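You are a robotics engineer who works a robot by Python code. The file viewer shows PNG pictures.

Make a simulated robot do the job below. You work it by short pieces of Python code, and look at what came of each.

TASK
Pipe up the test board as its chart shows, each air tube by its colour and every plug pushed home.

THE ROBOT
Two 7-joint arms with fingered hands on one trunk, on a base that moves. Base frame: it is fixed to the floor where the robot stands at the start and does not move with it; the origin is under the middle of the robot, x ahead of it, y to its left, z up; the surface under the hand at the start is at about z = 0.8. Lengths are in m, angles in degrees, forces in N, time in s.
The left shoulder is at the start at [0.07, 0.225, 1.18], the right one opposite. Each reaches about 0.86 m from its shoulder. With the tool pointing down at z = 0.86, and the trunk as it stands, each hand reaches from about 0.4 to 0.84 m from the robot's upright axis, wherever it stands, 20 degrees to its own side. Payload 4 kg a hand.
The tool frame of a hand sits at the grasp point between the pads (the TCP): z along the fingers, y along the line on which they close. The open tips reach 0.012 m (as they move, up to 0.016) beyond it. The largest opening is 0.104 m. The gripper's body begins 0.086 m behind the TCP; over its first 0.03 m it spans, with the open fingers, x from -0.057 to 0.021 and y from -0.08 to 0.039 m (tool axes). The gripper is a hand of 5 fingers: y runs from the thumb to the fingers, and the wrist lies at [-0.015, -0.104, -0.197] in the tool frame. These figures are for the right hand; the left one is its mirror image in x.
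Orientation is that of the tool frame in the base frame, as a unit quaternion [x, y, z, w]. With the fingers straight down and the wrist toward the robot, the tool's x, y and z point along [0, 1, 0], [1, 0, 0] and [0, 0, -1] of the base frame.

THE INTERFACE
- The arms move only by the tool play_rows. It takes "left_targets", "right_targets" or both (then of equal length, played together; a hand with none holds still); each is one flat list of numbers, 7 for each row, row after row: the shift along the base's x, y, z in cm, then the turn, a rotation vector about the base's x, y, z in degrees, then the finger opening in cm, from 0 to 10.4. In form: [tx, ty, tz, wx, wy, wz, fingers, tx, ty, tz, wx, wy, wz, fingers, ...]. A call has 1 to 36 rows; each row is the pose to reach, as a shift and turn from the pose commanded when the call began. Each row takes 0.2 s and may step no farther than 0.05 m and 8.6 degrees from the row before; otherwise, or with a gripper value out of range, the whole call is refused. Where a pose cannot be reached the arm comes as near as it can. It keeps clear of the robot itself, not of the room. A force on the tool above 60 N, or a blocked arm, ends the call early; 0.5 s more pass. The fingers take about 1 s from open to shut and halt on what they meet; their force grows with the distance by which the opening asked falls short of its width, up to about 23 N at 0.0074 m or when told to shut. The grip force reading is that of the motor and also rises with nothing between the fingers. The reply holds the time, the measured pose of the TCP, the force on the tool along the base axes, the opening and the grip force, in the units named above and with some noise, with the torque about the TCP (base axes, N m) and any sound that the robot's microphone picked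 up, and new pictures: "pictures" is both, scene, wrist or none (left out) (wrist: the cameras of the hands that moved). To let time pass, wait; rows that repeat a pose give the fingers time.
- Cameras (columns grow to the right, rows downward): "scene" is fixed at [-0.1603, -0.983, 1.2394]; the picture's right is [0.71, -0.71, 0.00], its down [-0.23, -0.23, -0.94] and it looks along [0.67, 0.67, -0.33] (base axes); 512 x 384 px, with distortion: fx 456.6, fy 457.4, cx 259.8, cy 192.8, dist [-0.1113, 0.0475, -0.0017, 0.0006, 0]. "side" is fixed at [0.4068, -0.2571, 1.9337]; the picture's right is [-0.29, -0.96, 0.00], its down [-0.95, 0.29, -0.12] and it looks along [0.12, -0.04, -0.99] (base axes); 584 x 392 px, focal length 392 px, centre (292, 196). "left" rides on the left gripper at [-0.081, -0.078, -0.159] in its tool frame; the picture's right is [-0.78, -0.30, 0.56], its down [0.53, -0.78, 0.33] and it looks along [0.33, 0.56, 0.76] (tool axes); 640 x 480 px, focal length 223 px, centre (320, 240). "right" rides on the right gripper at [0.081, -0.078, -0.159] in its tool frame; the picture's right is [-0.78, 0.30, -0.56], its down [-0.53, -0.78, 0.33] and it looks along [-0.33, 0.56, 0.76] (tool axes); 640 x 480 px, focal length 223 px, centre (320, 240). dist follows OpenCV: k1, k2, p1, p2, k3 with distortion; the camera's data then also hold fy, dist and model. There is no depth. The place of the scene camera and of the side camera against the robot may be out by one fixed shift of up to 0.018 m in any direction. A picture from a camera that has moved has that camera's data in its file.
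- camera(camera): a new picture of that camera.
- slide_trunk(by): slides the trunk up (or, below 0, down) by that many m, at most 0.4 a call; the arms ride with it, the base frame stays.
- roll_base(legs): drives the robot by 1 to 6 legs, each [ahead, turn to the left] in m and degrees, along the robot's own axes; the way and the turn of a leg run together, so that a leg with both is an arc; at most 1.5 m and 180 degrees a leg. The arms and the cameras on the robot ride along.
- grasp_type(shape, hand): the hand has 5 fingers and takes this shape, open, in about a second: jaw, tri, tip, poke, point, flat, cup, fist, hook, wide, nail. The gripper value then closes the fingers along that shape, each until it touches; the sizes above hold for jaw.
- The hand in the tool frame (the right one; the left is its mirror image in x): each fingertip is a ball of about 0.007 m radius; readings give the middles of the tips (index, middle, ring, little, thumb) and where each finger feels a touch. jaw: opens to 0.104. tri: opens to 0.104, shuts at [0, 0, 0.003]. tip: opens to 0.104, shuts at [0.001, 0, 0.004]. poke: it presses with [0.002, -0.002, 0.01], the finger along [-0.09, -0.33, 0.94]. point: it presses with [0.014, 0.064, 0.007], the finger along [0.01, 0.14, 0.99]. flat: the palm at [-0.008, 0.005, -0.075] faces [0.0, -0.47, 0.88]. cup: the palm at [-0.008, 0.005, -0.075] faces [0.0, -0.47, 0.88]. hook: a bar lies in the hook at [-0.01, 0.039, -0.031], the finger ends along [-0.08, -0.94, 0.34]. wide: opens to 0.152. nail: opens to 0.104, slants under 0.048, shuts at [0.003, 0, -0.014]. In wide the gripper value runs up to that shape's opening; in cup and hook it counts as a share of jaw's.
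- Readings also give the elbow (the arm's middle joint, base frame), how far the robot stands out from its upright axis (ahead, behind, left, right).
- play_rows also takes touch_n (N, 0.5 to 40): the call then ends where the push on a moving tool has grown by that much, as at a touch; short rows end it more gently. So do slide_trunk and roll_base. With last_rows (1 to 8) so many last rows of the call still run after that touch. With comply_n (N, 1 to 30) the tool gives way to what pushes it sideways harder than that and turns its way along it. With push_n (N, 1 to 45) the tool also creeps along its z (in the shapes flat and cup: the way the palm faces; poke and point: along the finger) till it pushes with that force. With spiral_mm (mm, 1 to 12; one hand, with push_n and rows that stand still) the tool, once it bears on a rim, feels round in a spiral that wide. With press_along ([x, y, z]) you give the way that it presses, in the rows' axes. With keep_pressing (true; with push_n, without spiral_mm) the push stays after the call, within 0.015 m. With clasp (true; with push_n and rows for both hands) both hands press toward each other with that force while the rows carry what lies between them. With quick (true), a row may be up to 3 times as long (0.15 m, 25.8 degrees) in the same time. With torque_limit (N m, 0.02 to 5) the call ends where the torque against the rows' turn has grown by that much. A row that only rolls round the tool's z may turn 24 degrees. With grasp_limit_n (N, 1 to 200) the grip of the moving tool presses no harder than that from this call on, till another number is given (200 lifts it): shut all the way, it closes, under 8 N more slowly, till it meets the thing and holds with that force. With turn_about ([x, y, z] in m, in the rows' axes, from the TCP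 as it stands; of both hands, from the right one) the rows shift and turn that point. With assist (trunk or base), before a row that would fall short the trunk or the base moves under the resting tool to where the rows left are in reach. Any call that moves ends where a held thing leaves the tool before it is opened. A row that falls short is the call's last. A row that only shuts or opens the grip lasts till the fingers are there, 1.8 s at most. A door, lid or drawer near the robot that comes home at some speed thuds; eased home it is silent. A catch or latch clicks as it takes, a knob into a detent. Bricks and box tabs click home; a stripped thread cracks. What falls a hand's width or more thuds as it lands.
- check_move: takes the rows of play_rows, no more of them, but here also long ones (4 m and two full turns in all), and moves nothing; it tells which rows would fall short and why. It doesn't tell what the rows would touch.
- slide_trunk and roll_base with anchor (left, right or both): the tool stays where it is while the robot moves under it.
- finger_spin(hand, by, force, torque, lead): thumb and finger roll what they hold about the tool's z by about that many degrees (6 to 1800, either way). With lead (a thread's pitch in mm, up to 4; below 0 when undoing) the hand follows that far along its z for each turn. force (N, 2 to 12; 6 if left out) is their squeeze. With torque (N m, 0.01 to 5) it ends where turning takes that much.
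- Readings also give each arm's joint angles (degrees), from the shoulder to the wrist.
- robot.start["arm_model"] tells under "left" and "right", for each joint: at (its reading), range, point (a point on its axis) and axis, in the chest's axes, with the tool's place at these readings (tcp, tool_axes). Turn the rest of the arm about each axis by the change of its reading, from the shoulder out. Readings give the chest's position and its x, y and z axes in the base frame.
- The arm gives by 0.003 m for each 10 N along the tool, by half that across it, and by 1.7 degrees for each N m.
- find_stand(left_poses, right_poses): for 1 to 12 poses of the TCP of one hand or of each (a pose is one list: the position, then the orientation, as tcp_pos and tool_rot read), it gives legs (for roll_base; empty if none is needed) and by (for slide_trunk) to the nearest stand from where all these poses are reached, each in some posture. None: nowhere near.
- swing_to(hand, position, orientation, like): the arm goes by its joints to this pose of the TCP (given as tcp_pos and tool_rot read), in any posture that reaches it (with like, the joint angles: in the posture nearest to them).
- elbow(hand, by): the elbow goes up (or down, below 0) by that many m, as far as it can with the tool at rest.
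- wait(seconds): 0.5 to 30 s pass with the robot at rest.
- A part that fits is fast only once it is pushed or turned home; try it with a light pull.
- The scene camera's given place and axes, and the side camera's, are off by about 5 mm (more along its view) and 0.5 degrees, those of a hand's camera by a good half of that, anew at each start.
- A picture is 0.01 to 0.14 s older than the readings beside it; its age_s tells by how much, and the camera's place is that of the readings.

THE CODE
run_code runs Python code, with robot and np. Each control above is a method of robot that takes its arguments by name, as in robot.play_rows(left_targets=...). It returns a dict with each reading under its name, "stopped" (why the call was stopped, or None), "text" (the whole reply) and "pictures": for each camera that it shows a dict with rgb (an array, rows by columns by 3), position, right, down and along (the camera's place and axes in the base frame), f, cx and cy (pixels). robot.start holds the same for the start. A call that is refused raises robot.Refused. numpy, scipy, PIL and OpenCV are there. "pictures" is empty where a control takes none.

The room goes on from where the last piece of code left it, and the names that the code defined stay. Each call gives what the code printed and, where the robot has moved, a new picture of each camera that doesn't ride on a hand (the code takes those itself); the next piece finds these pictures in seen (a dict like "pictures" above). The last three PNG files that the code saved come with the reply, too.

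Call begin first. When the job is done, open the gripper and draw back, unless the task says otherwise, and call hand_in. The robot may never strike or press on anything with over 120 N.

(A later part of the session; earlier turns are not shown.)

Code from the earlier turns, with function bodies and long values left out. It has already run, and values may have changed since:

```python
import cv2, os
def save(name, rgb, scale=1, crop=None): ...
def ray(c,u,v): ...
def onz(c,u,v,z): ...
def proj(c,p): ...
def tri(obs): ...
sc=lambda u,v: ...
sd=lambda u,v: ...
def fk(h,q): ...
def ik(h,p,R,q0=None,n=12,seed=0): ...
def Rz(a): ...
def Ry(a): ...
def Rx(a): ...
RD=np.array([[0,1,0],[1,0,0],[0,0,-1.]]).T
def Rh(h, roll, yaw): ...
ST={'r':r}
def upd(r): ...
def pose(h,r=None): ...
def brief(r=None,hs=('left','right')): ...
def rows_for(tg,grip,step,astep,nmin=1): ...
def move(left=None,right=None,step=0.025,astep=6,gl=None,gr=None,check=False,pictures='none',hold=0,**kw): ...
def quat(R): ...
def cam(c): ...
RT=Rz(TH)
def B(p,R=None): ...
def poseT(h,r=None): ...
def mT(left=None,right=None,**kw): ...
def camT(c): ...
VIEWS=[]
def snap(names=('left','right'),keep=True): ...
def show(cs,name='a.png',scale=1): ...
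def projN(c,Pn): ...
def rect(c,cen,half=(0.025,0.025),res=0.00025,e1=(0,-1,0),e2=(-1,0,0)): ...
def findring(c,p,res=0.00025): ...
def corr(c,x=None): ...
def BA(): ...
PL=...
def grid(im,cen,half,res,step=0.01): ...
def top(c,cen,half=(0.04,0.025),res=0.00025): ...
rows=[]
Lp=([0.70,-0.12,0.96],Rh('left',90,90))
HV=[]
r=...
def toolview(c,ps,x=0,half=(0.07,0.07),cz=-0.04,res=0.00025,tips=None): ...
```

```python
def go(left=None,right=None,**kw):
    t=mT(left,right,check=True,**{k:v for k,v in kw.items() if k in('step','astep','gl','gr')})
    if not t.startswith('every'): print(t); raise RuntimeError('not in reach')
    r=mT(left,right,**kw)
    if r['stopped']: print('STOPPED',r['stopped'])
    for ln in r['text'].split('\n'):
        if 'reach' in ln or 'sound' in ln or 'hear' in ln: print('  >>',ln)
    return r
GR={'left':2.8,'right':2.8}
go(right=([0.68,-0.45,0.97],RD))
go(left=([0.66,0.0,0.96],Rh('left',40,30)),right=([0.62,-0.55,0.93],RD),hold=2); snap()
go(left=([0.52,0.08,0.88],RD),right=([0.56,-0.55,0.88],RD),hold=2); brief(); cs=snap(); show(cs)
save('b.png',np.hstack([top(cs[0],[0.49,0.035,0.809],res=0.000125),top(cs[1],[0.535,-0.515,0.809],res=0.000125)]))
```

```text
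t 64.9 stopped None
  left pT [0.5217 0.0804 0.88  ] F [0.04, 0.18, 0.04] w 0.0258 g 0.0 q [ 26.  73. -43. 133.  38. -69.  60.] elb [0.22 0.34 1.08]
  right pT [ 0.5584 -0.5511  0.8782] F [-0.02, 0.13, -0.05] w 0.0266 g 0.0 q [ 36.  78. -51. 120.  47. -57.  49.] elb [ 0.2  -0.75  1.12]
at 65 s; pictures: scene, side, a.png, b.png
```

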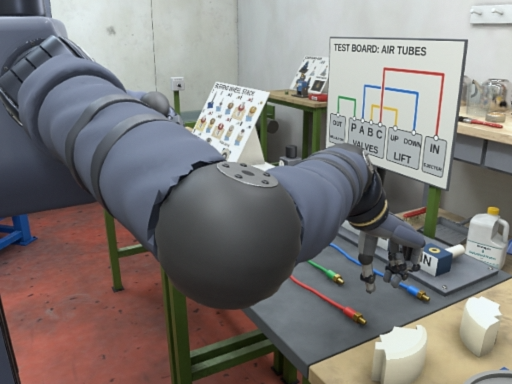

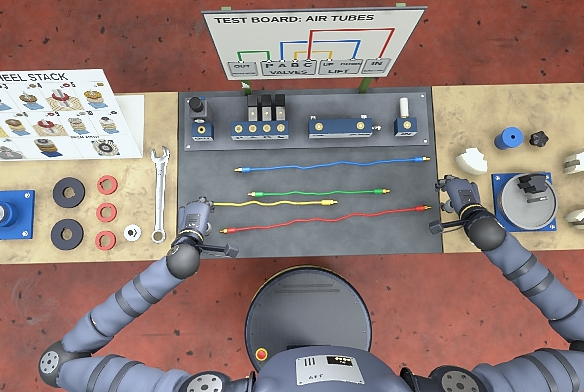

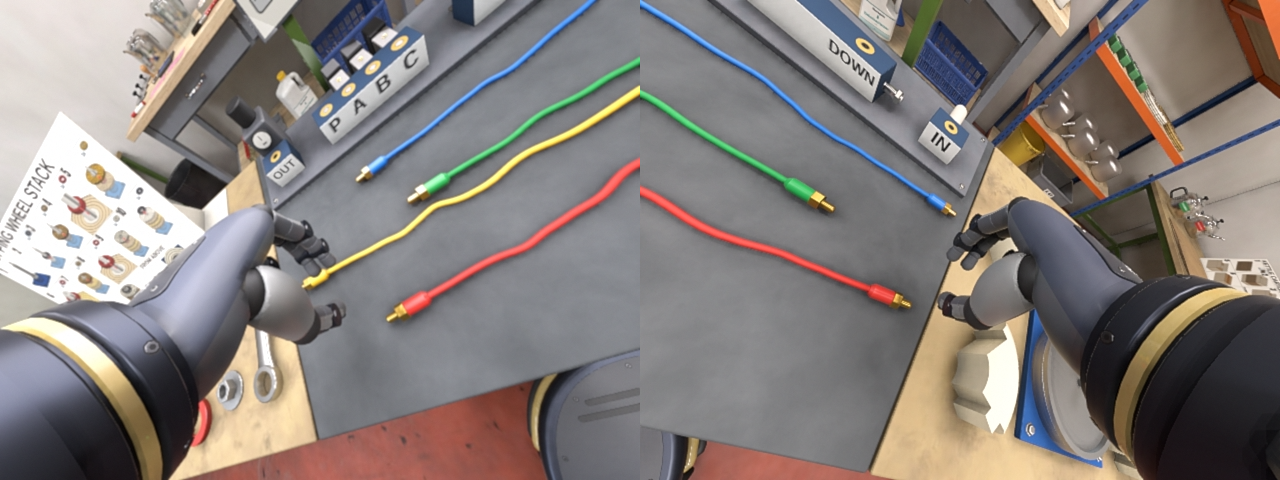

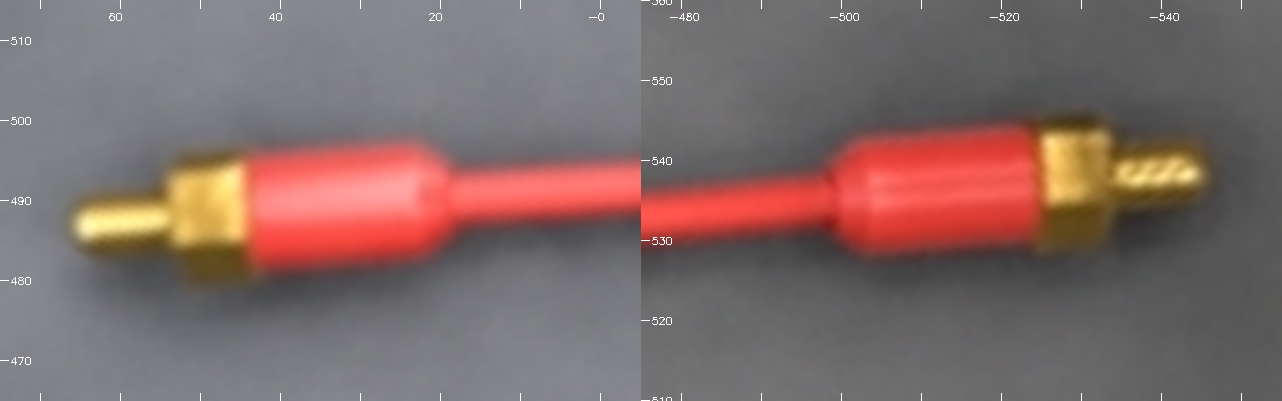

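```python
TILT=8
def pickpose(h,cen,ang,dz=0):
    R=Rz(ang)@Rh(h,-TILT,0); return np.array(cen)+[0,0,dz]-R@[0,0,0.004],R
def rel(h,d,step=0.004,**kw):
    d=RT@np.array(d,float); n=max(1,int(np.ceil(np.linalg.norm(d)/step))); hold=kw.pop('hold',0); g=kw.pop('g',None)
    if g is not None: GR[h]=g
    rows=[float(x) for i in list(range(1,n+1))+[n]*hold for x in np.r_[d*100*i/n,0,0,0,GR[h]]]
    return upd(robot.play_rows(**{h+'_targets':rows},pictures='none',**kw))
cL=[0.4892,0.0335,0.809]; cR=[0.5362,-0.514,0.809]
go(left=pickpose('left',cL,4.3,0.025),right=pickpose('right',cR,4.3,0.025),hold=2)
go(left=pickpose('left',cL,4.3,0.014),right=pickpose('right',cR,4.3,0.014),hold=3); brief()
cs=snap(keep=False)
def crop(c,box,s=4): return cv2.resize(np.array(c['rgb'])[box[1]:box[3],box[0]:box[2]],None,fx=s,fy=s,interpolation=cv2.INTER_CUBIC)
def hands(cs,name='a.png'): save(name,np.hstack([crop(c,(260,220,420,360)) if c['name']=='left' else crop(c,(220,220,380,360)) for c in cs]))
hands(cs)
for h in ('left','right'):
    r=rel(h,[0,0,-0.018],step=0.002,touch_n=2); print(r['text'].split('\n')[-8:][:3]); brief(hs=[h])
cs=snap(keep=False); hands(cs,'b.png'); print(r['text'])
```

```text
t 67.2 stopped None
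  left pT [0.4896 0.0331 0.8288] F [-0.11, -0.07, -0.34] w 0.0258 g 0.0 q [ 25.  57. -54. 136.  15. -90.  66.] elb [0.25 0.29 1.01]
  right pT [ 0.5361 -0.5146  0.8254] F [-0.19, -0.24, -0.21] w 0.0266 g 0.1 q [ 34.  70. -58. 124.  28. -63.  55.] elb [ 0.22 -0.73  1.08]
['right_elbow: [0.0215, -0.7636, 1.0777]', "left joints allow a turn about the tool's z of: [260.0, -30.0]", 'trunk travel left (down, up): [-0.673, 0.267]']
t 69.7 stopped stopped in row 9 (left hand): the force on the tool changed by as much as was asked; the commanded pose now lies on the row's line, as far along as the tool got
  left pT [0.4893 0.0338 0.8132] F [0.7, -0.4, 0.1] w 0.0285 g 0.1 q [ 24.  57. -55. 134.  13. -88.  67.] elb [0.25 0.29 1.  ]
['right_elbow: [0.0252, -0.7609, 1.0704]', "right joints allow a turn about the tool's z of: [110.0, -220.0]", 'trunk travel left (down, up): [-0.673, 0.267]']
t 71.8 stopped stopped in row 8 (right hand): the force on the tool changed by as much as was asked; the commanded pose now lies on the row's line, as far along as the tool got
  right pT [ 0.5367 -0.5136  0.8139] F [0.1, 0.8, 0.6] w 0.027 g 0.0 q [ 33.  70. -59. 123.  27. -62.  55.] elb [ 0.22 -0.73  1.07]
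t: 71.8
left_tcp_pos: [0.4799, -0.0933, 0.8135]
left_tool_rot: [0.769, 0.636, 0.054, -0.047]
left_wrist_force: [0.2, -0.9, 0.3]
left_ft_torque: [-0.01, 0.01, 0.02]
left_width: 0.0285
left_gripper_force: 0.2
left_shape: tri
left_fingertips: [[-0.0077, 0.0217, 0.0029], [0.009, 0.0215, 0.004], [0.0253, -0.0079, -0.0547], [0.0368, -0.0077, -0.061], [-0.0007, -0.022, 0.0034]]
left_joint angles: [23.8, 56.7, -55.1, 134.3, 13.4, -87.6, 66.9]
left_elbow: [0.3141, 0.2171, 1.0046]
right_tcp_pos: [0.3855, -0.635, 0.8139]
right_tool_rot: [0.769, 0.636, -0.053, 0.047]
right_wrist_force: [0.1, 0.8, 0.6]
right_ft_torque: [0.0, 0.0, 0.03]
right_width: 0.027
right_gripper_force: 0.0
right_shape: tri
right_fingertips: [[0.0092, 0.0214, 0.0038], [-0.0077, 0.0214, 0.004], [-0.0252, -0.0065, -0.056], [-0.0359, -0.0079, -0.0617], [-0.0004, -0.0219, 0.0033]]
right_touch: [[0.0133, 0.021, 0.0123], -, -, -, -]
right_joint angles: [32.7, 69.6, -58.9, 123.2, 26.6, -61.8, 55.1]
right_elbow: [0.0252, -0.7609, 1.0704]
right joints allow a turn about the tool's z of: [110.0, -220.0]
trunk travel left (down, up): [-0.673, 0.267]
robot x, y, heading: [0.0281, -0.2104, -15.8]
stands out: [0.521, 0.27, 0.565, 0.603]
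chest position: [0.0244, -0.2125, 1.1777]
chest axes: [[0.9622, -0.2723, -0.0001], [0.2723, 0.9622, -0.0001], [0.0001, 0.0001, 1.0]]
stopped in row 8 (right hand): the force on the tool changed by as much as was asked; the commanded pose now lies on the row's line, as far along as the tool got
at 72 s; pictures: scene, side, a.png, b.png
```

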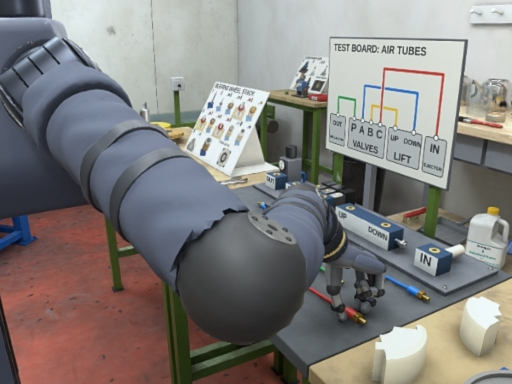

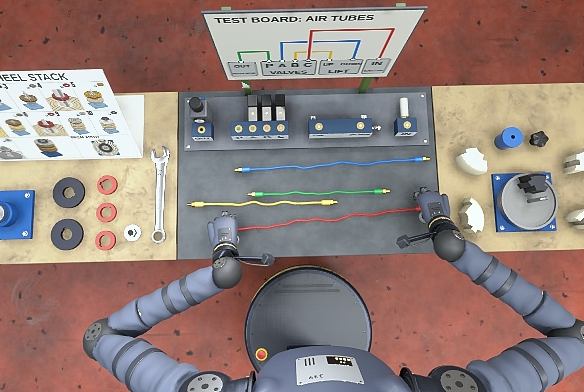

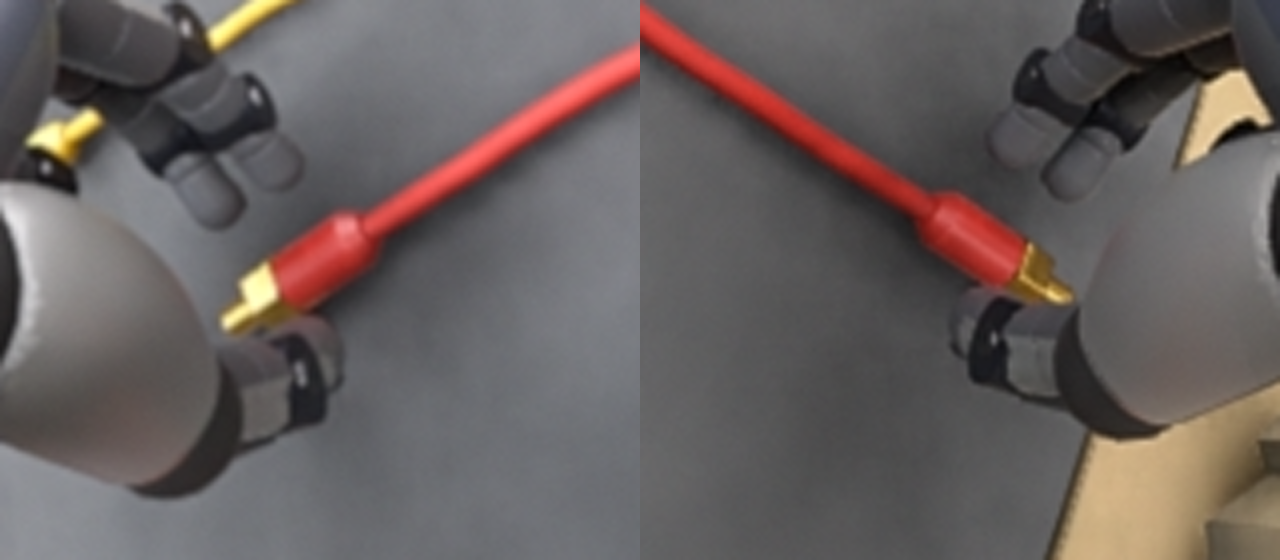

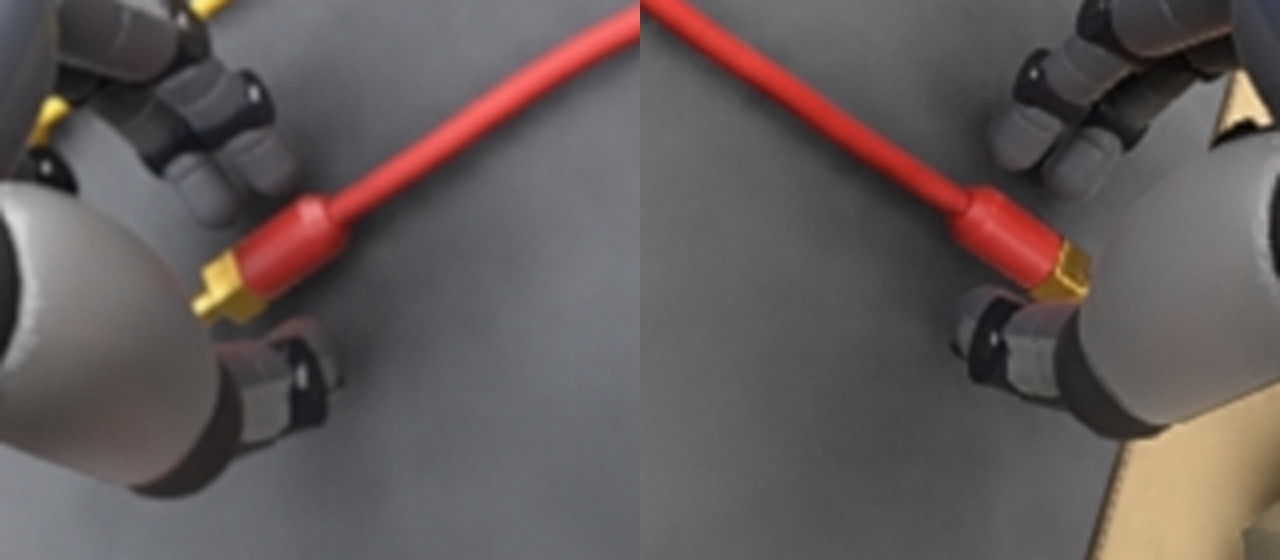

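```python
def tips(h):
    r=ST['r']; print('  ',h,'tips',[r[h+'_fingertips'][i] for i in (0,1,4)],'touch',r.get(h+'_touch'))
for h in ('left','right'):
    rel(h,[0,0,-0.0005],hold=1)
    r=rel(h,[0,0,0],g=0.0,grasp_limit_n=8,hold=2); brief(hs=[h]); tips(h)
cs=snap(keep=False); hands(cs)
```

```text
t 74.0 stopped None
  left pT [0.4871 0.0336 0.8153] F [-0.16, -0.15, 0.53] w 0.0105 g 5.1 q [ 24.  57. -55. 134.  13. -88.  67.] elb [0.25 0.29 1.  ]
   left tips [[-0.0094, 0.0128, 0.0027], [0.0089, 0.0127, 0.0041], [-0.0009, -0.0133, 0.0037]] touch [[-0.0088, 0.0089, 0.0058], [0.0082, 0.0067, 0.0064], None, None, [-0.0013, -0.0076, 0.0056]]
t 76.9 stopped None
  right pT [ 0.5348 -0.515   0.8145] F [0.12, -0.2, 0.86] w 0.0122 g 7.7 q [ 33.  70. -59. 123.  27. -62.  55.] elb [ 0.22 -0.73  1.08]
   right tips [[0.009, 0.0143, 0.0041], [-0.0092, 0.0125, 0.0034], [0.0002, -0.0126, 0.0028]] touch [[0.0086, 0.0097, 0.005], [-0.0089, 0.0082, 0.0055], None, None, [-0.0001, -0.0079, 0.0056]]
at 77 s; pictures: scene, side, a.png
```

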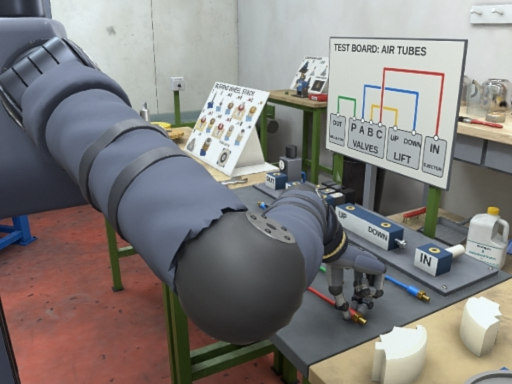

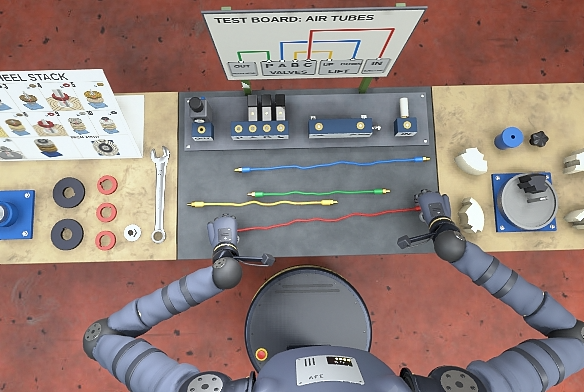

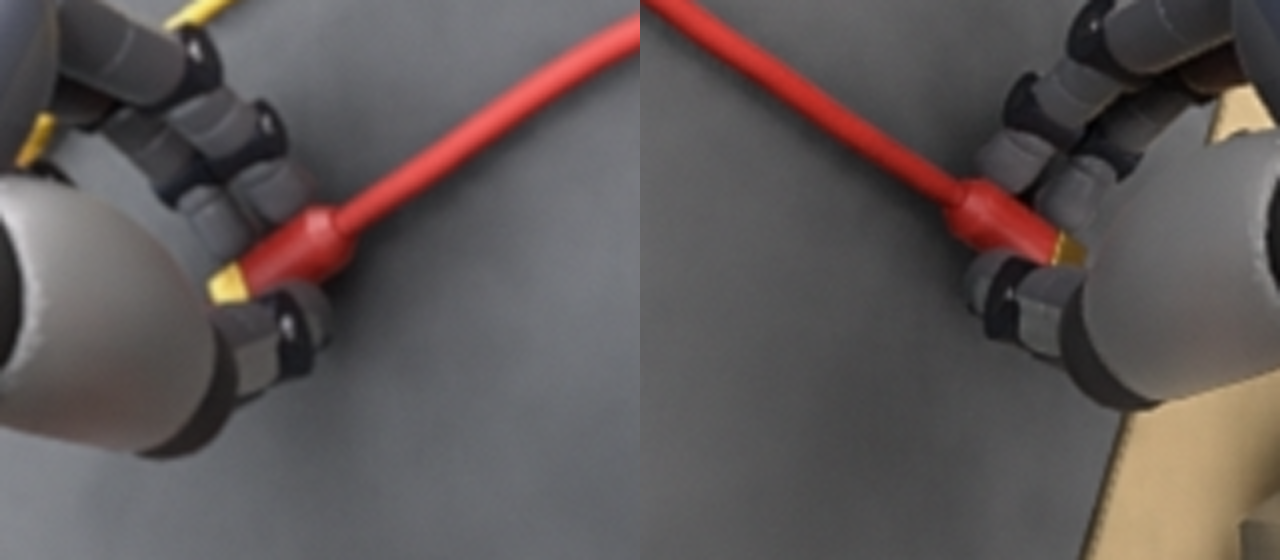

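```python
for h in ('left','right'):
    rel(h,[0,0,0],g=2.2,hold=1); brief(hs=[h])
    r=rel(h,[0,0,0],hold=7,push_n=4,press_along=[0,0,-1]); brief(hs=[h]); tips(h)
    r=rel(h,[0,0,0],g=0.0,grasp_limit_n=8,hold=2,push_n=4,press_along=[0,0,-1]); brief(hs=[h]); tips(h)
cs=snap(keep=False); hands(cs); print(r['text'])
```

```text
t 78.5 stopped None
  left pT [0.488  0.0347 0.8143] F [0.03, 0.13, 1.14] w 0.0209 g 0.0 q [ 24.  57. -55. 134.  13. -88.  67.] elb [0.25 0.29 1.  ]
t 80.3 stopped None
  left pT [0.4884 0.0352 0.8136] F [0.05, 0.31, 3.94] w 0.02 g 0.2 q [ 24.  57. -55. 134.  13. -87.  67.] elb [0.24 0.29 1.01]
   left tips [[-0.0085, 0.017, 0.003], [0.0094, 0.0183, 0.0045], [-0.0001, -0.0189, 0.0036]] touch [[-0.0133, 0.0178, 0.012], None, None, None, None]
t 81.7 stopped None
  left pT [0.4881 0.0348 0.814 ] F [0.55, -0.21, 3.96] w 0.0092 g 5.1 q [ 24.  57. -55. 134.  13. -88.  67.] elb [0.25 0.29 1.  ]
   left tips [[-0.0087, 0.0134, 0.0043], [0.0096, 0.0129, 0.0044], [0.0, -0.0127, 0.0032]] touch [[-0.0102, 0.0101, 0.0073], [0.0089, 0.0077, 0.0055], None, None, [0.0001, -0.0079, 0.0063]]
t 82.9 stopped None
  right pT [ 0.536  -0.5154  0.8132] F [0.36, 0.08, 1.62] w 0.0224 g 0.1 q [ 32.  70. -59. 123.  27. -62.  55.] elb [ 0.22 -0.73  1.08]
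t 84.7 stopped None
  right pT [ 0.5362 -0.5149  0.8133] F [-0.2, -0.21, 3.8] w 0.0222 g 0.1 q [ 32.  70. -59. 123.  26. -61.  55.] elb [ 0.22 -0.73  1.08]
   right tips [[0.0085, 0.0182, 0.0041], [-0.0091, 0.0184, 0.0043], [0.0, -0.0188, 0.0031]] touch [[0.0131, 0.0197, 0.0117], None, None, None, None]
t 86.3 stopped None
  right pT [ 0.5362 -0.5147  0.8136] F [0.0, 0.0, 4.6] w 0.0105 g 5.3 q [ 32.  70. -59. 123.  26. -62.  55.] elb [ 0.22 -0.73  1.08]
   right tips [[0.0093, 0.0126, 0.0034], [-0.0093, 0.0135, 0.0043], [0.0006, -0.0135, 0.0029]] touch [[0.0105, 0.011, 0.0082], [-0.0083, 0.0078, 0.0077], None, None, [-0.0003, -0.0096, 0.0055]]
t: 86.3
left_tcp_pos: [0.4804, -0.0926, 0.814]
left_tool_rot: [0.768, 0.636, 0.055, -0.047]
left_wrist_force: [0.1, 0.1, 3.3]
left_mean force: [0.33, -0.13, 3.49]
left_ft_torque: [-0.04, 0.0, 0.04]
left_width: 0.0091
left_gripper_force: 4.6
left_shape: tri
left_fingertips: [[-0.0087, 0.0134, 0.0043], [0.0096, 0.0129, 0.0044], [0.0248, -0.0059, -0.0607], [0.0359, -0.0065, -0.0675], [0.0, -0.0127, 0.0032]]
left_touch: [[-0.0106, 0.0088, 0.0059], [0.0096, 0.0073, 0.0055], -, -, [-0.0001, -0.0081, 0.0061]]
left_joint angles: [23.7, 56.6, -55.1, 134.3, 13.1, -87.5, 67.0]
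left_elbow: [0.3118, 0.2153, 1.0045]
right_tcp_pos: [0.3847, -0.6359, 0.8136]
right_tool_rot: [0.768, 0.636, -0.052, 0.048]
right_wrist_force: [0.2, -1.1, 3.9]
right_mean force: [0.0, 0.0, 4.6]
right_ft_torque: [0.0, -0.04, 0.01]
right_width: 0.0105
right_gripper_force: 5.3
right_shape: tri
right_fingertips: [[0.0093, 0.0126, 0.0034], [-0.0093, 0.0135, 0.0043], [-0.0247, -0.0069, -0.0609], [-0.0356, -0.0081, -0.0658], [0.0006, -0.0135, 0.0029]]
right_touch: [[0.0105, 0.011, 0.0082], [-0.0083, 0.0078, 0.0077], -, -, [-0.0003, -0.0096, 0.0055]]
right_joint angles: [32.5, 69.8, -58.8, 123.2, 26.4, -61.5, 55.2]
right_elbow: [0.0228, -0.7647, 1.0759]
right joints allow a turn about the tool's z of: [110.0, -220.0]
trunk travel left (down, up): [-0.673, 0.267]
robot x, y, heading: [0.0281, -0.2104, -15.8]
stands out: [0.515, 0.27, 0.565, 0.603]
chest position: [0.024, -0.2129, 1.1789]
chest axes: [[0.9622, -0.2724, 0.0005], [0.2724, 0.9622, 0.0], [-0.0005, 0.0002, 1.0]]
at 86 s; pictures: scene, side, a.png
```

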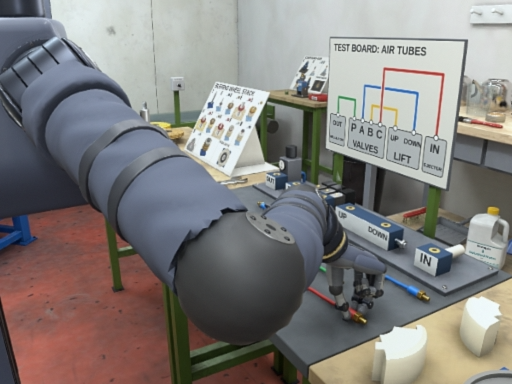

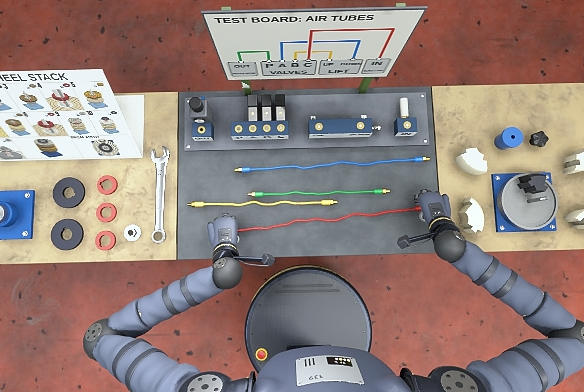

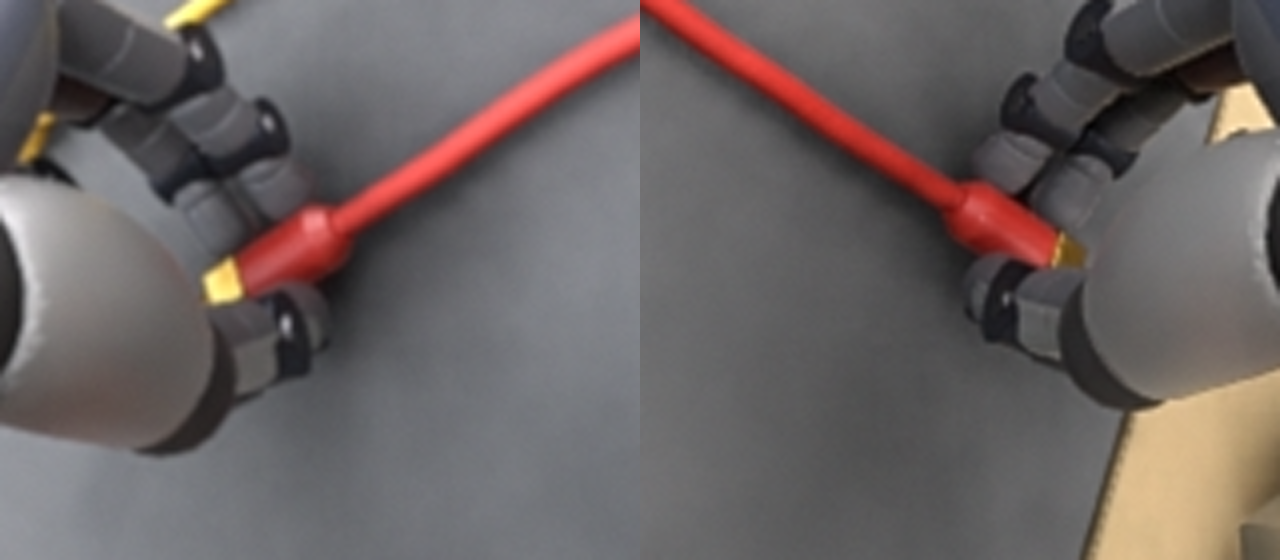

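```python
for h in ('left','right'):
    r=rel(h,[0,0,0],grasp_limit_n=14,hold=3); brief(hs=[h]); tips(h)
def rel2(dl,dr,step=0.01,hold=0,**kw):
    dl=RT@np.array(dl,float); dr=RT@np.array(dr,float); n=max(1,int(np.ceil(max(np.linalg.norm(dl),np.linalg.norm(dr))/step)))
    a={h+'_targets':[float(x) for i in list(range(1,n+1))+[n]*hold for x in np.r_[d*100*i/n,0,0,0,GR[h]]] for h,d in (('left',dl),('right',dr))}
    return upd(robot.play_rows(pictures='none',**a,**kw))
r=rel2([0,-0.002,0.02],[0,0.002,0.02],step=0.005,hold=3); brief(); tips('left'); tips('right')
cs=snap(keep=False); hands(cs)
```

```text
t 87.2 stopped None
  left pT [0.488  0.0349 0.8141] F [0.31, -0.09, 3.75] w 0.0091 g 5.2 q [ 24.  57. -55. 134.  13. -88.  67.] elb [0.25 0.29 1.  ]
   left tips [[-0.0087, 0.0134, 0.0043], [0.0096, 0.0129, 0.0044], [0.0, -0.0127, 0.0032]] touch [[-0.0091, 0.0084, 0.0063], [0.0091, 0.0079, 0.0055], None, None, [0.0001, -0.0078, 0.0059]]
t 88.1 stopped None
  right pT [ 0.5364 -0.5146  0.8135] F [0.47, -0.69, 4.15] w 0.0103 g 4.7 q [ 32.  70. -59. 123.  26. -62.  55.] elb [ 0.22 -0.73  1.08]
   right tips [[0.0093, 0.0126, 0.0034], [-0.009, 0.0126, 0.0044], [0.0006, -0.0135, 0.0029]] touch [[0.011, 0.0109, 0.0073], [-0.0095, 0.0086, 0.0067], None, None, [0.0001, -0.0089, 0.0059]]
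t 89.6 stopped stopped in row 6 (left hand): the held thing left the tool; the commanded pose is now the measured one
  left pT [0.4879 0.0335 0.8269] F [-0.9, 0.4, 0.5] w 0.0002 g 5.0 q [ 25.  57. -54. 136.  15. -90.  66.] elb [0.24 0.29 1.  ]
  right pT [ 0.5364 -0.5139  0.8266] F [-0.1, 0.6, 0.2] w 0.0073 g 11.0 q [ 34.  70. -58. 125.  28. -63.  54.] elb [ 0.22 -0.73  1.08]
   left tips [[-0.0086, 0.0062, 0.004], [0.0094, 0.0061, 0.004], [-0.0003, -0.0052, 0.0035]] touch None
   right tips [[0.0081, 0.0071, 0.0016], [-0.0089, 0.0064, 0.0011], [0.0007, -0.0029, -0.0006]] touch None
at 90 s; pictures: scene, side, a.png
```

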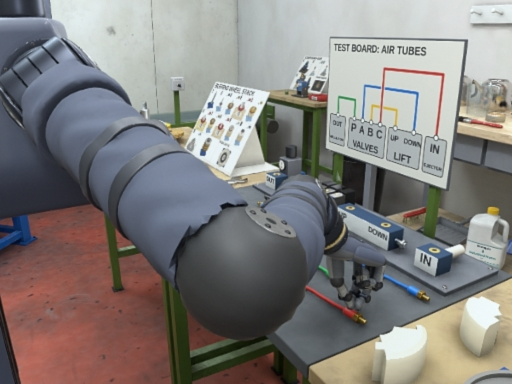

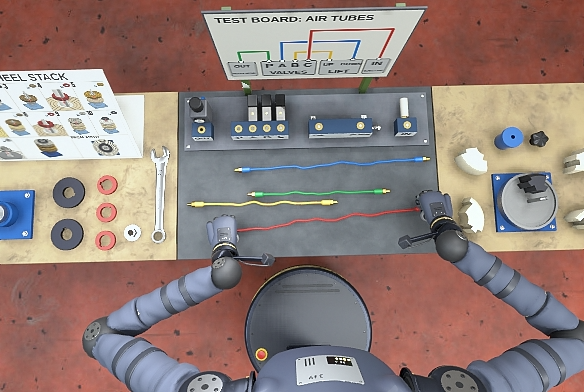

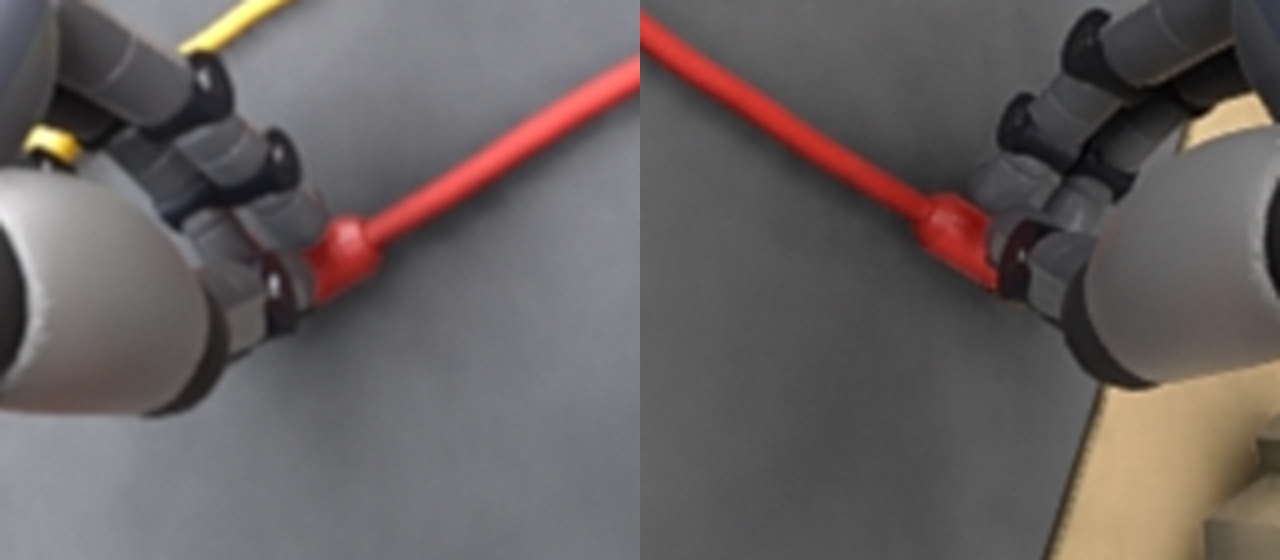

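```python
GR={'left':2.6,'right':2.6}
r=rel2([0,0,0],[0,0,0],hold=2)
TILT=0
go(left=pickpose('left',cL,4.3,0.03),right=pickpose('right',cR,4.3,0.03),hold=3); brief()
cs=snap(keep=False)
save('b.png',np.hstack([top(cs[0],[0.49,0.035,0.809],res=0.000125),top(cs[1],[0.535,-0.515,0.809],res=0.000125)]))
```

```text
t 92.4 stopped None
  left pT [0.4881 0.0336 0.8434] F [0.12, -0.29, -0.11] w 0.0253 g 0.1 q [ 22.  63. -49. 138.  22. -80.  70.] elb [0.23 0.31 1.03]
  right pT [ 0.5367 -0.5141  0.8442] F [0.13, -0.16, 0.18] w 0.0243 g 0.0 q [ 34.  75. -56. 124.  38. -55.  53.] elb [ 0.21 -0.74  1.1 ]
at 92 s; pictures: scene, side, b.png
```

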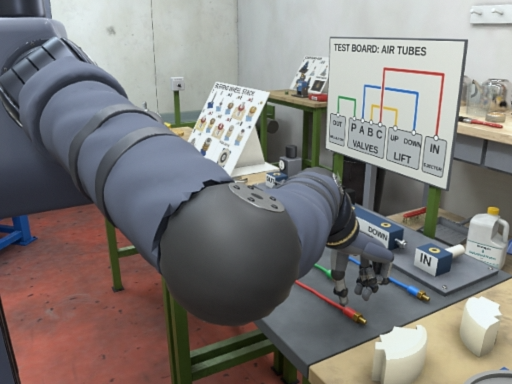

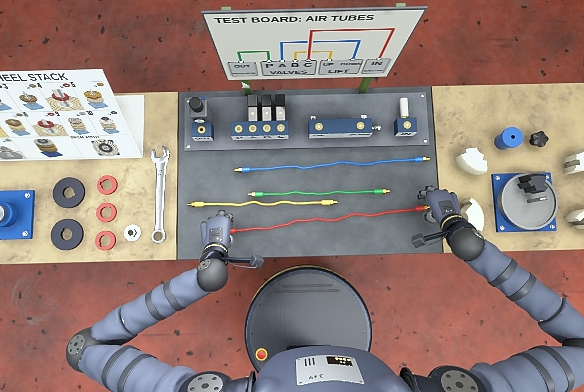

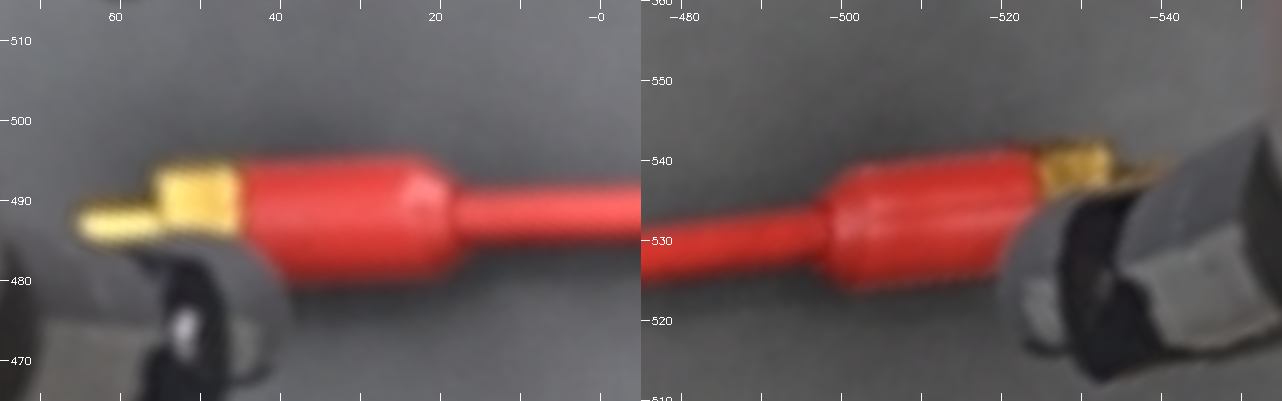

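```python
cR=[0.5325,-0.514,0.809]; cL=[0.4873,0.034,0.809]
h='right'
go(right=pickpose(h,cR,7,0.012),hold=3); brief(hs=[h])
r=rel(h,[0,0,-0.018],step=0.002,touch_n=2); brief(hs=[h]); tips(h)
r=rel(h,[0,0,0],hold=7,push_n=6,press_along=[0,0,-1]); brief(hs=[h]); tips(h)
r=rel(h,[0,0,0],g=0.0,grasp_limit_n=6,hold=2,push_n=6,press_along=[0,0,-1]); brief(hs=[h]); tips(h)
ims=[crop(snap(['right'],keep=False)[0],(220,220,380,360),2.5)]
for i in range(6):
    r=rel(h,[0,0,0.002],hold=2); brief(hs=[h]); tips(h); ims.append(crop(snap(['right'],keep=False)[0],(220,220,380,360),2.5))
    if r['stopped']: break
while len(ims)<8: ims.append(ims[0]*0)
save('a.png',np.vstack([np.hstack(ims[:4]),np.hstack(ims[4:])]))
```

```text
t 93.3 stopped None
  right pT [ 0.5317 -0.5157  0.8249] F [0.11, 0.18, -0.22] w 0.0243 g 0.1 q [ 32.  76. -57. 122.  38. -50.  51.] elb [ 0.2  -0.74  1.1 ]
t 95.4 stopped stopped in row 8 (right hand): the force on the tool changed by as much as was asked; the commanded pose now lies on the row's line, as far along as the tool got
  right pT [ 0.5305 -0.514   0.8126] F [-0.3, -1.0, 0.6] w 0.0255 g 0.0 q [ 30.  75. -57. 121.  36. -49.  52.] elb [ 0.2  -0.74  1.09]
   right tips [[0.0078, 0.0205, 0.0042], [-0.0079, 0.02, 0.0041], [-0.0007, -0.0206, 0.0026]] touch [None, None, None, None, [0.0031, -0.0246, 0.0123]]
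t 97.5 stopped None
  right pT [ 0.5306 -0.5138  0.8124] F [-0.82, -0.36, 5.58] w 0.0265 g 0.1 q [ 30.  74. -57. 121.  36. -49.  52.] elb [ 0.2  -0.74  1.09]
   right tips [[0.0078, 0.0205, 0.0042], [-0.0084, 0.0201, 0.003], [-0.0007, -0.0206, 0.0026]] touch [None, None, None, None, [0.0037, -0.0238, 0.0121]]
t 98.8 stopped None
  right pT [ 0.532  -0.5114  0.8119] F [-1.15, 0.17, 6.78] w 0.0126 g 5.7 q [ 30.  74. -57. 121.  36. -49.  52.] elb [ 0.2  -0.74  1.09]
   right tips [[0.0078, 0.0132, 0.004], [-0.0085, 0.0118, 0.0047], [-0.0004, -0.0154, 0.0033]] touch [[0.0089, 0.0101, 0.007], [-0.0087, 0.0063, 0.0039], None, None, [0.0009, -0.0157, 0.0088]]
t 99.8 stopped None
  right pT [ 0.5322 -0.5115  0.8119] F [-0.56, 0.28, 2.36] w 0.0122 g 6.1 q [ 30.  74. -57. 121.  36. -49.  52.] elb [ 0.21 -0.74  1.09]
   right tips [[0.0078, 0.0132, 0.004], [-0.0085, 0.0118, 0.0047], [-0.0004, -0.0154, 0.0033]] touch [[0.008, 0.0081, 0.0036], [-0.0094, 0.0068, 0.0045], None, None, [-0.0002, -0.0124, 0.0058]]
t 100.4 stopped None
  right pT [ 0.5318 -0.5129  0.8116] F [-0.19, 0.14, -0.43] w 0.0121 g 6.1 q [ 30.  74. -57. 121.  36. -49.  52.] elb [ 0.21 -0.74  1.09]
   right tips [[0.0078, 0.0132, 0.004], [-0.0085, 0.0118, 0.0047], [-0.0003, -0.0156, 0.0036]] touch [[0.009, 0.008, 0.0053], [-0.0084, 0.007, 0.0049], None, None, [-0.0015, -0.0105, 0.005]]
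t 101.1 stopped None
  right pT [ 0.5317 -0.5134  0.8152] F [-0.16, 0.11, -0.04] w 0.0121 g 5.7 q [ 31.  75. -57. 121.  36. -49.  52.] elb [ 0.2  -0.74  1.09]
   right tips [[0.0078, 0.0132, 0.004], [-0.0085, 0.0118, 0.0047], [-0.0003, -0.0156, 0.0036]] touch [[0.0073, 0.0078, 0.0048], [-0.0081, 0.0075, 0.0049], None, None, [-0.0006, -0.01, 0.0045]]
t 101.8 stopped None
  right pT [ 0.5314 -0.5128  0.8175] F [0.51, 0.31, -0.43] w 0.0134 g 5.7 q [ 31.  75. -57. 122.  37. -49.  51.] elb [ 0.2  -0.74  1.1 ]
   right tips [[0.009, 0.0116, 0.0044], [-0.0085, 0.0118, 0.0047], [-0.001, -0.0165, 0.003]] touch [[0.0094, 0.0073, 0.0031], [-0.0092, 0.0074, 0.005], None, None, [-0.0013, -0.0099, 0.0051]]
t 102.5 stopped None
  right pT [ 0.5332 -0.5135  0.8189] F [-0.02, -0.13, 0.01] w 0.0134 g 5.9 q [ 31.  75. -57. 122.  37. -50.  51.] elb [ 0.2  -0.74  1.1 ]
   right tips [[0.009, 0.0116, 0.0044], [-0.0085, 0.0118, 0.0047], [-0.001, -0.0165, 0.003]] touch [[0.0085, 0.007, 0.0041], [-0.0084, 0.0068, 0.0054], None, None, [-0.0008, -0.0099, 0.0041]]
t 103.3 stopped None
  right pT [ 0.531  -0.5143  0.8207] F [0.19, 0.28, -0.58] w 0.0134 g 5.8 q [ 31.  75. -57. 122.  37. -50.  51.] elb [ 0.2  -0.74  1.1 ]
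   right tips [[0.009, 0.0116, 0.0044], [-0.0085, 0.0118, 0.0047], [-0.001, -0.0165, 0.003]] touch [[0.0084, 0.0077, 0.0041], [-0.0078, 0.0071, 0.0045], None, None, [-0.001, -0.0103, 0.0048]]
at 103 s; pictures: scene, side, a.png
```

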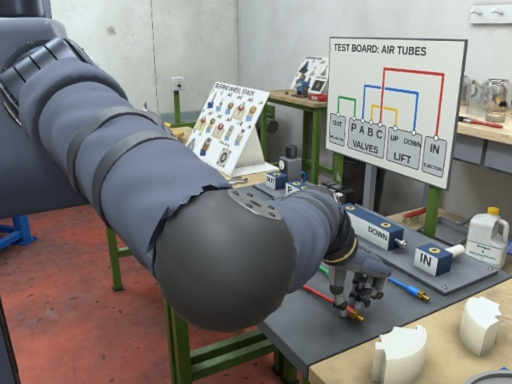

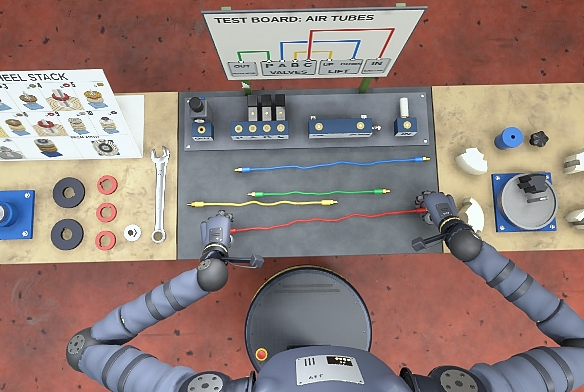

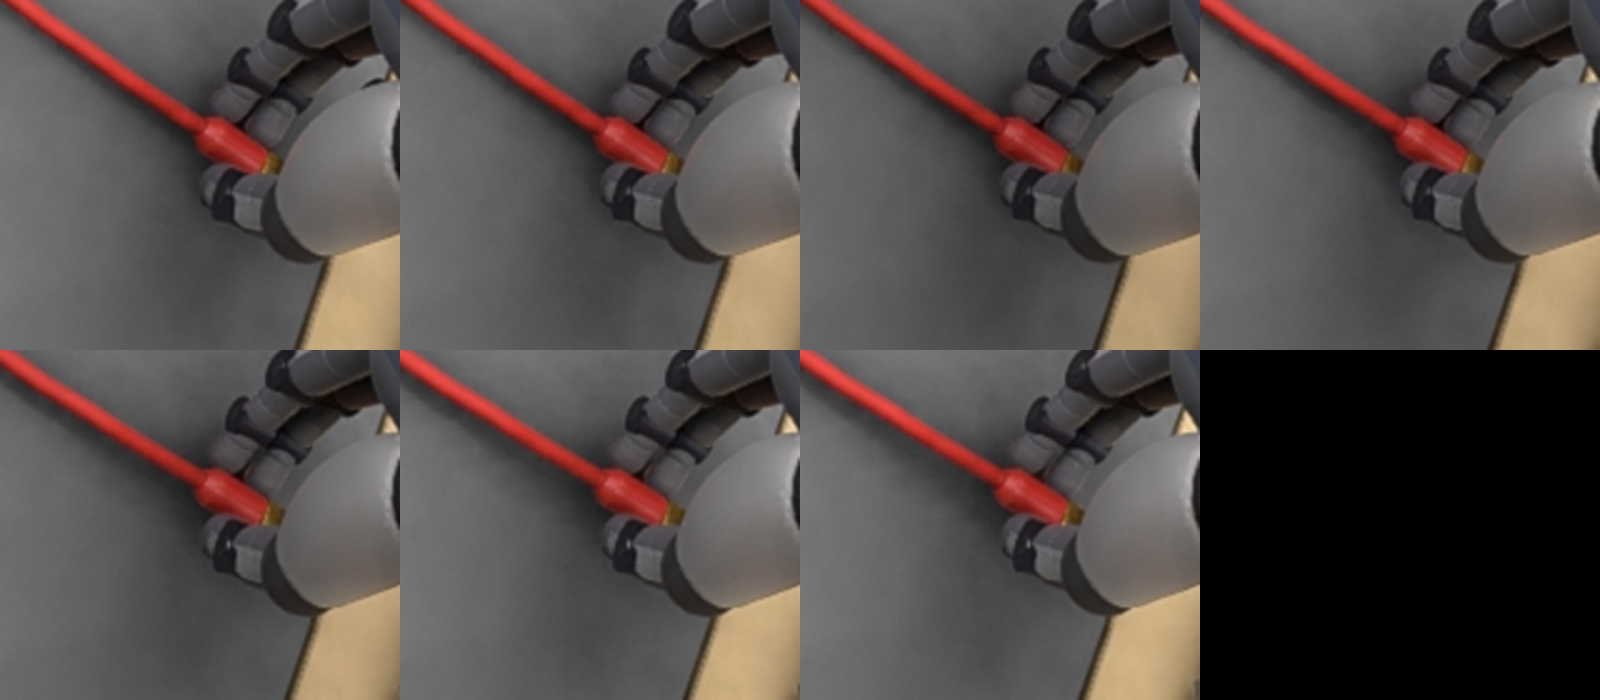

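```python
ims=[]
for lim in (10,15,200):
    r=rel(h,[0,0,0],hold=5,grasp_limit_n=lim); brief(hs=[h]); tips(h); ims.append(crop(snap(['right'],keep=False)[0],(220,220,380,360),2.5))
    if r['stopped']: break
r=upd(robot.wait(seconds=5)); brief(hs=[h]); tips(h); ims.append(crop(snap(['right'],keep=False)[0],(220,220,380,360),2.5))
save('a.png',np.hstack(ims))
```

```text
t 104.7 stopped None
  right pT [ 0.5309 -0.5141  0.8207] F [0.19, 0.16, -0.26] w 0.0094 g 10.3 q [ 31.  75. -57. 122.  37. -50.  51.] elb [ 0.2  -0.74  1.1 ]
   right tips [[0.009, 0.0116, 0.0044], [-0.009, 0.0105, 0.0045], [-0.0004, -0.0149, 0.0034]] touch [[0.0098, 0.0071, 0.0047], [-0.0086, 0.0056, 0.0045], None, None, [-0.0001, -0.0094, 0.0055]]
t 106.0 stopped None
  right pT [ 0.5309 -0.5141  0.8207] F [0.19, 0.05, -0.23] w 0.009 g 14.9 q [ 31.  75. -57. 122.  37. -50.  51.] elb [ 0.2  -0.74  1.1 ]
   right tips [[0.0089, 0.0112, 0.0039], [-0.009, 0.0105, 0.0045], [0.0, -0.0135, 0.003]] touch [[0.009, 0.007, 0.0048], [-0.01, 0.006, 0.0046], None, None, [-0.0007, -0.0086, 0.0048]]
t 107.4 stopped None
  right pT [ 0.5322 -0.5134  0.8232] F [0.59, -0.13, 3.82] w 0.0065 g 5.4 q [ 31.  75. -56. 122.  37. -50.  51.] elb [ 0.2  -0.74  1.1 ]
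   right tips [[0.0088, 0.0071, 0.0027], [-0.0085, 0.0081, 0.0036], [-0.0002, -0.0051, 0.0011]] touch [None, [-0.0124, 0.0052, 0.01], None, None, [-0.0027, -0.0047, 0.0092]]
t 112.4 stopped None
  right pT [ 0.5323 -0.5135  0.8232] F [0.6, -0.32, 4.4] w 0.0065 g 5.2 q [ 31.  75. -56. 122.  37. -50.  51.] elb [ 0.2  -0.74  1.1 ]
   right tips [[0.0088, 0.0071, 0.0027], [-0.009, 0.0065, 0.0027], [-0.0002, -0.0051, 0.0011]] touch [None, [-0.0108, 0.0051, 0.0096], None, None, [-0.003, -0.0052, 0.0098]]
at 112 s; pictures: scene, side, a.png
```

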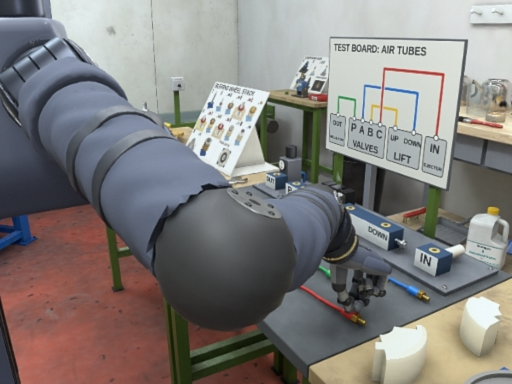

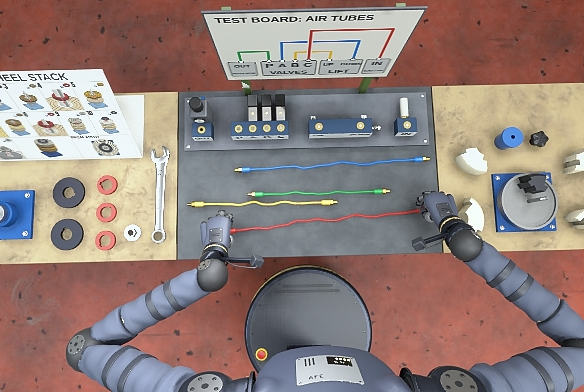

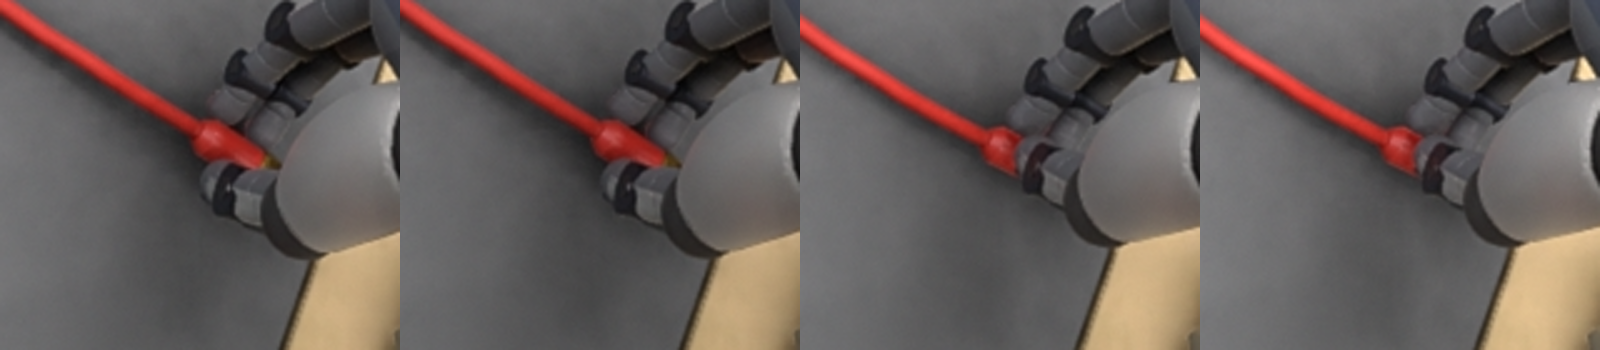

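```python
rel('right',[0,0,0.004],hold=1,grasp_limit_n=6)
rel('right',[0,0,0],g=2.6,hold=1)
go(left=pickpose('left',np.array(cL)+[0.025,0.02,0],1.5,0.04),right=pickpose('right',np.array(cR)+[0.025,-0.02,0],7,0.04),hold=3); brief()
cs=snap(keep=False)
# plug model: s = distance from the tip, r = radius
PROF=[(0,0.0025),(0.001,0.003),(0.0125,0.003),(0.0126,0.008),(0.0215,0.008),(0.0216,0.007),(0.043,0.007),(0.047,0.003),(0.055,0.003)]
SC=0.032  # middle of the sleeve, from the tip
def outline(c,cen,a):
    a=np.array(a,float); a/=np.linalg.norm(a); n=np.cross(a,np.array(cen)-c['position']); n/=np.linalg.norm(n)
    return np.array([np.array(cen)+a*(SC-s)+n*r for s,r in PROF]+[np.array(cen)+a*(SC-s)-n*r for s,r in PROF[::-1]])
def plugview(c,cen,a,half=(0.04,0.022),res=0.000125):
    c=corr(c); a=np.array(a,float); a/=np.linalg.norm(a); n=np.cross(a,np.array(cen)-c['position']); n/=np.linalg.norm(n)
    o=np.array(cen)+a*0.006
    im=rect(c,o,half,res,e1=a,e2=n)[0].copy(); O=outline(c,cen,a)-o
    pts=np.stack([O@a/res+half[0]/res,O@n/res+half[1]/res],1).astype(np.int32)
    cv2.polylines(im,[pts],True,(255,255,255),1); return im
def axisT(h,ang): return Rz(ang)@np.array([0,1 if h=='left' else -1,0.])
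save('b.png',np.hstack([top(cs[0],[0.49,0.035,0.809],res=0.000125),top(cs[1],[0.535,-0.515,0.809],res=0.000125)]))
save('a.png',np.hstack([plugview(cs[0],cL,axisT('left',1.5)),plugview(cs[1],cR,axisT('right',7))]))
```

```text
t 116.0 stopped None
  left pT [0.5128 0.054  0.8532] F [0.03, -0.37, -0.01] w 0.0253 g 0.0 q [ 25.  66. -46. 134.  29. -74.  64.] elb [0.23 0.32 1.05]
  right pT [ 0.5574 -0.5332  0.8521] F [0.28, 0.03, -0.08] w 0.0261 g 0.1 q [ 36.  76. -54. 118.  47. -51.  43.] elb [ 0.21 -0.74  1.11]
at 116 s; pictures: scene, side, b.png, a.png
```

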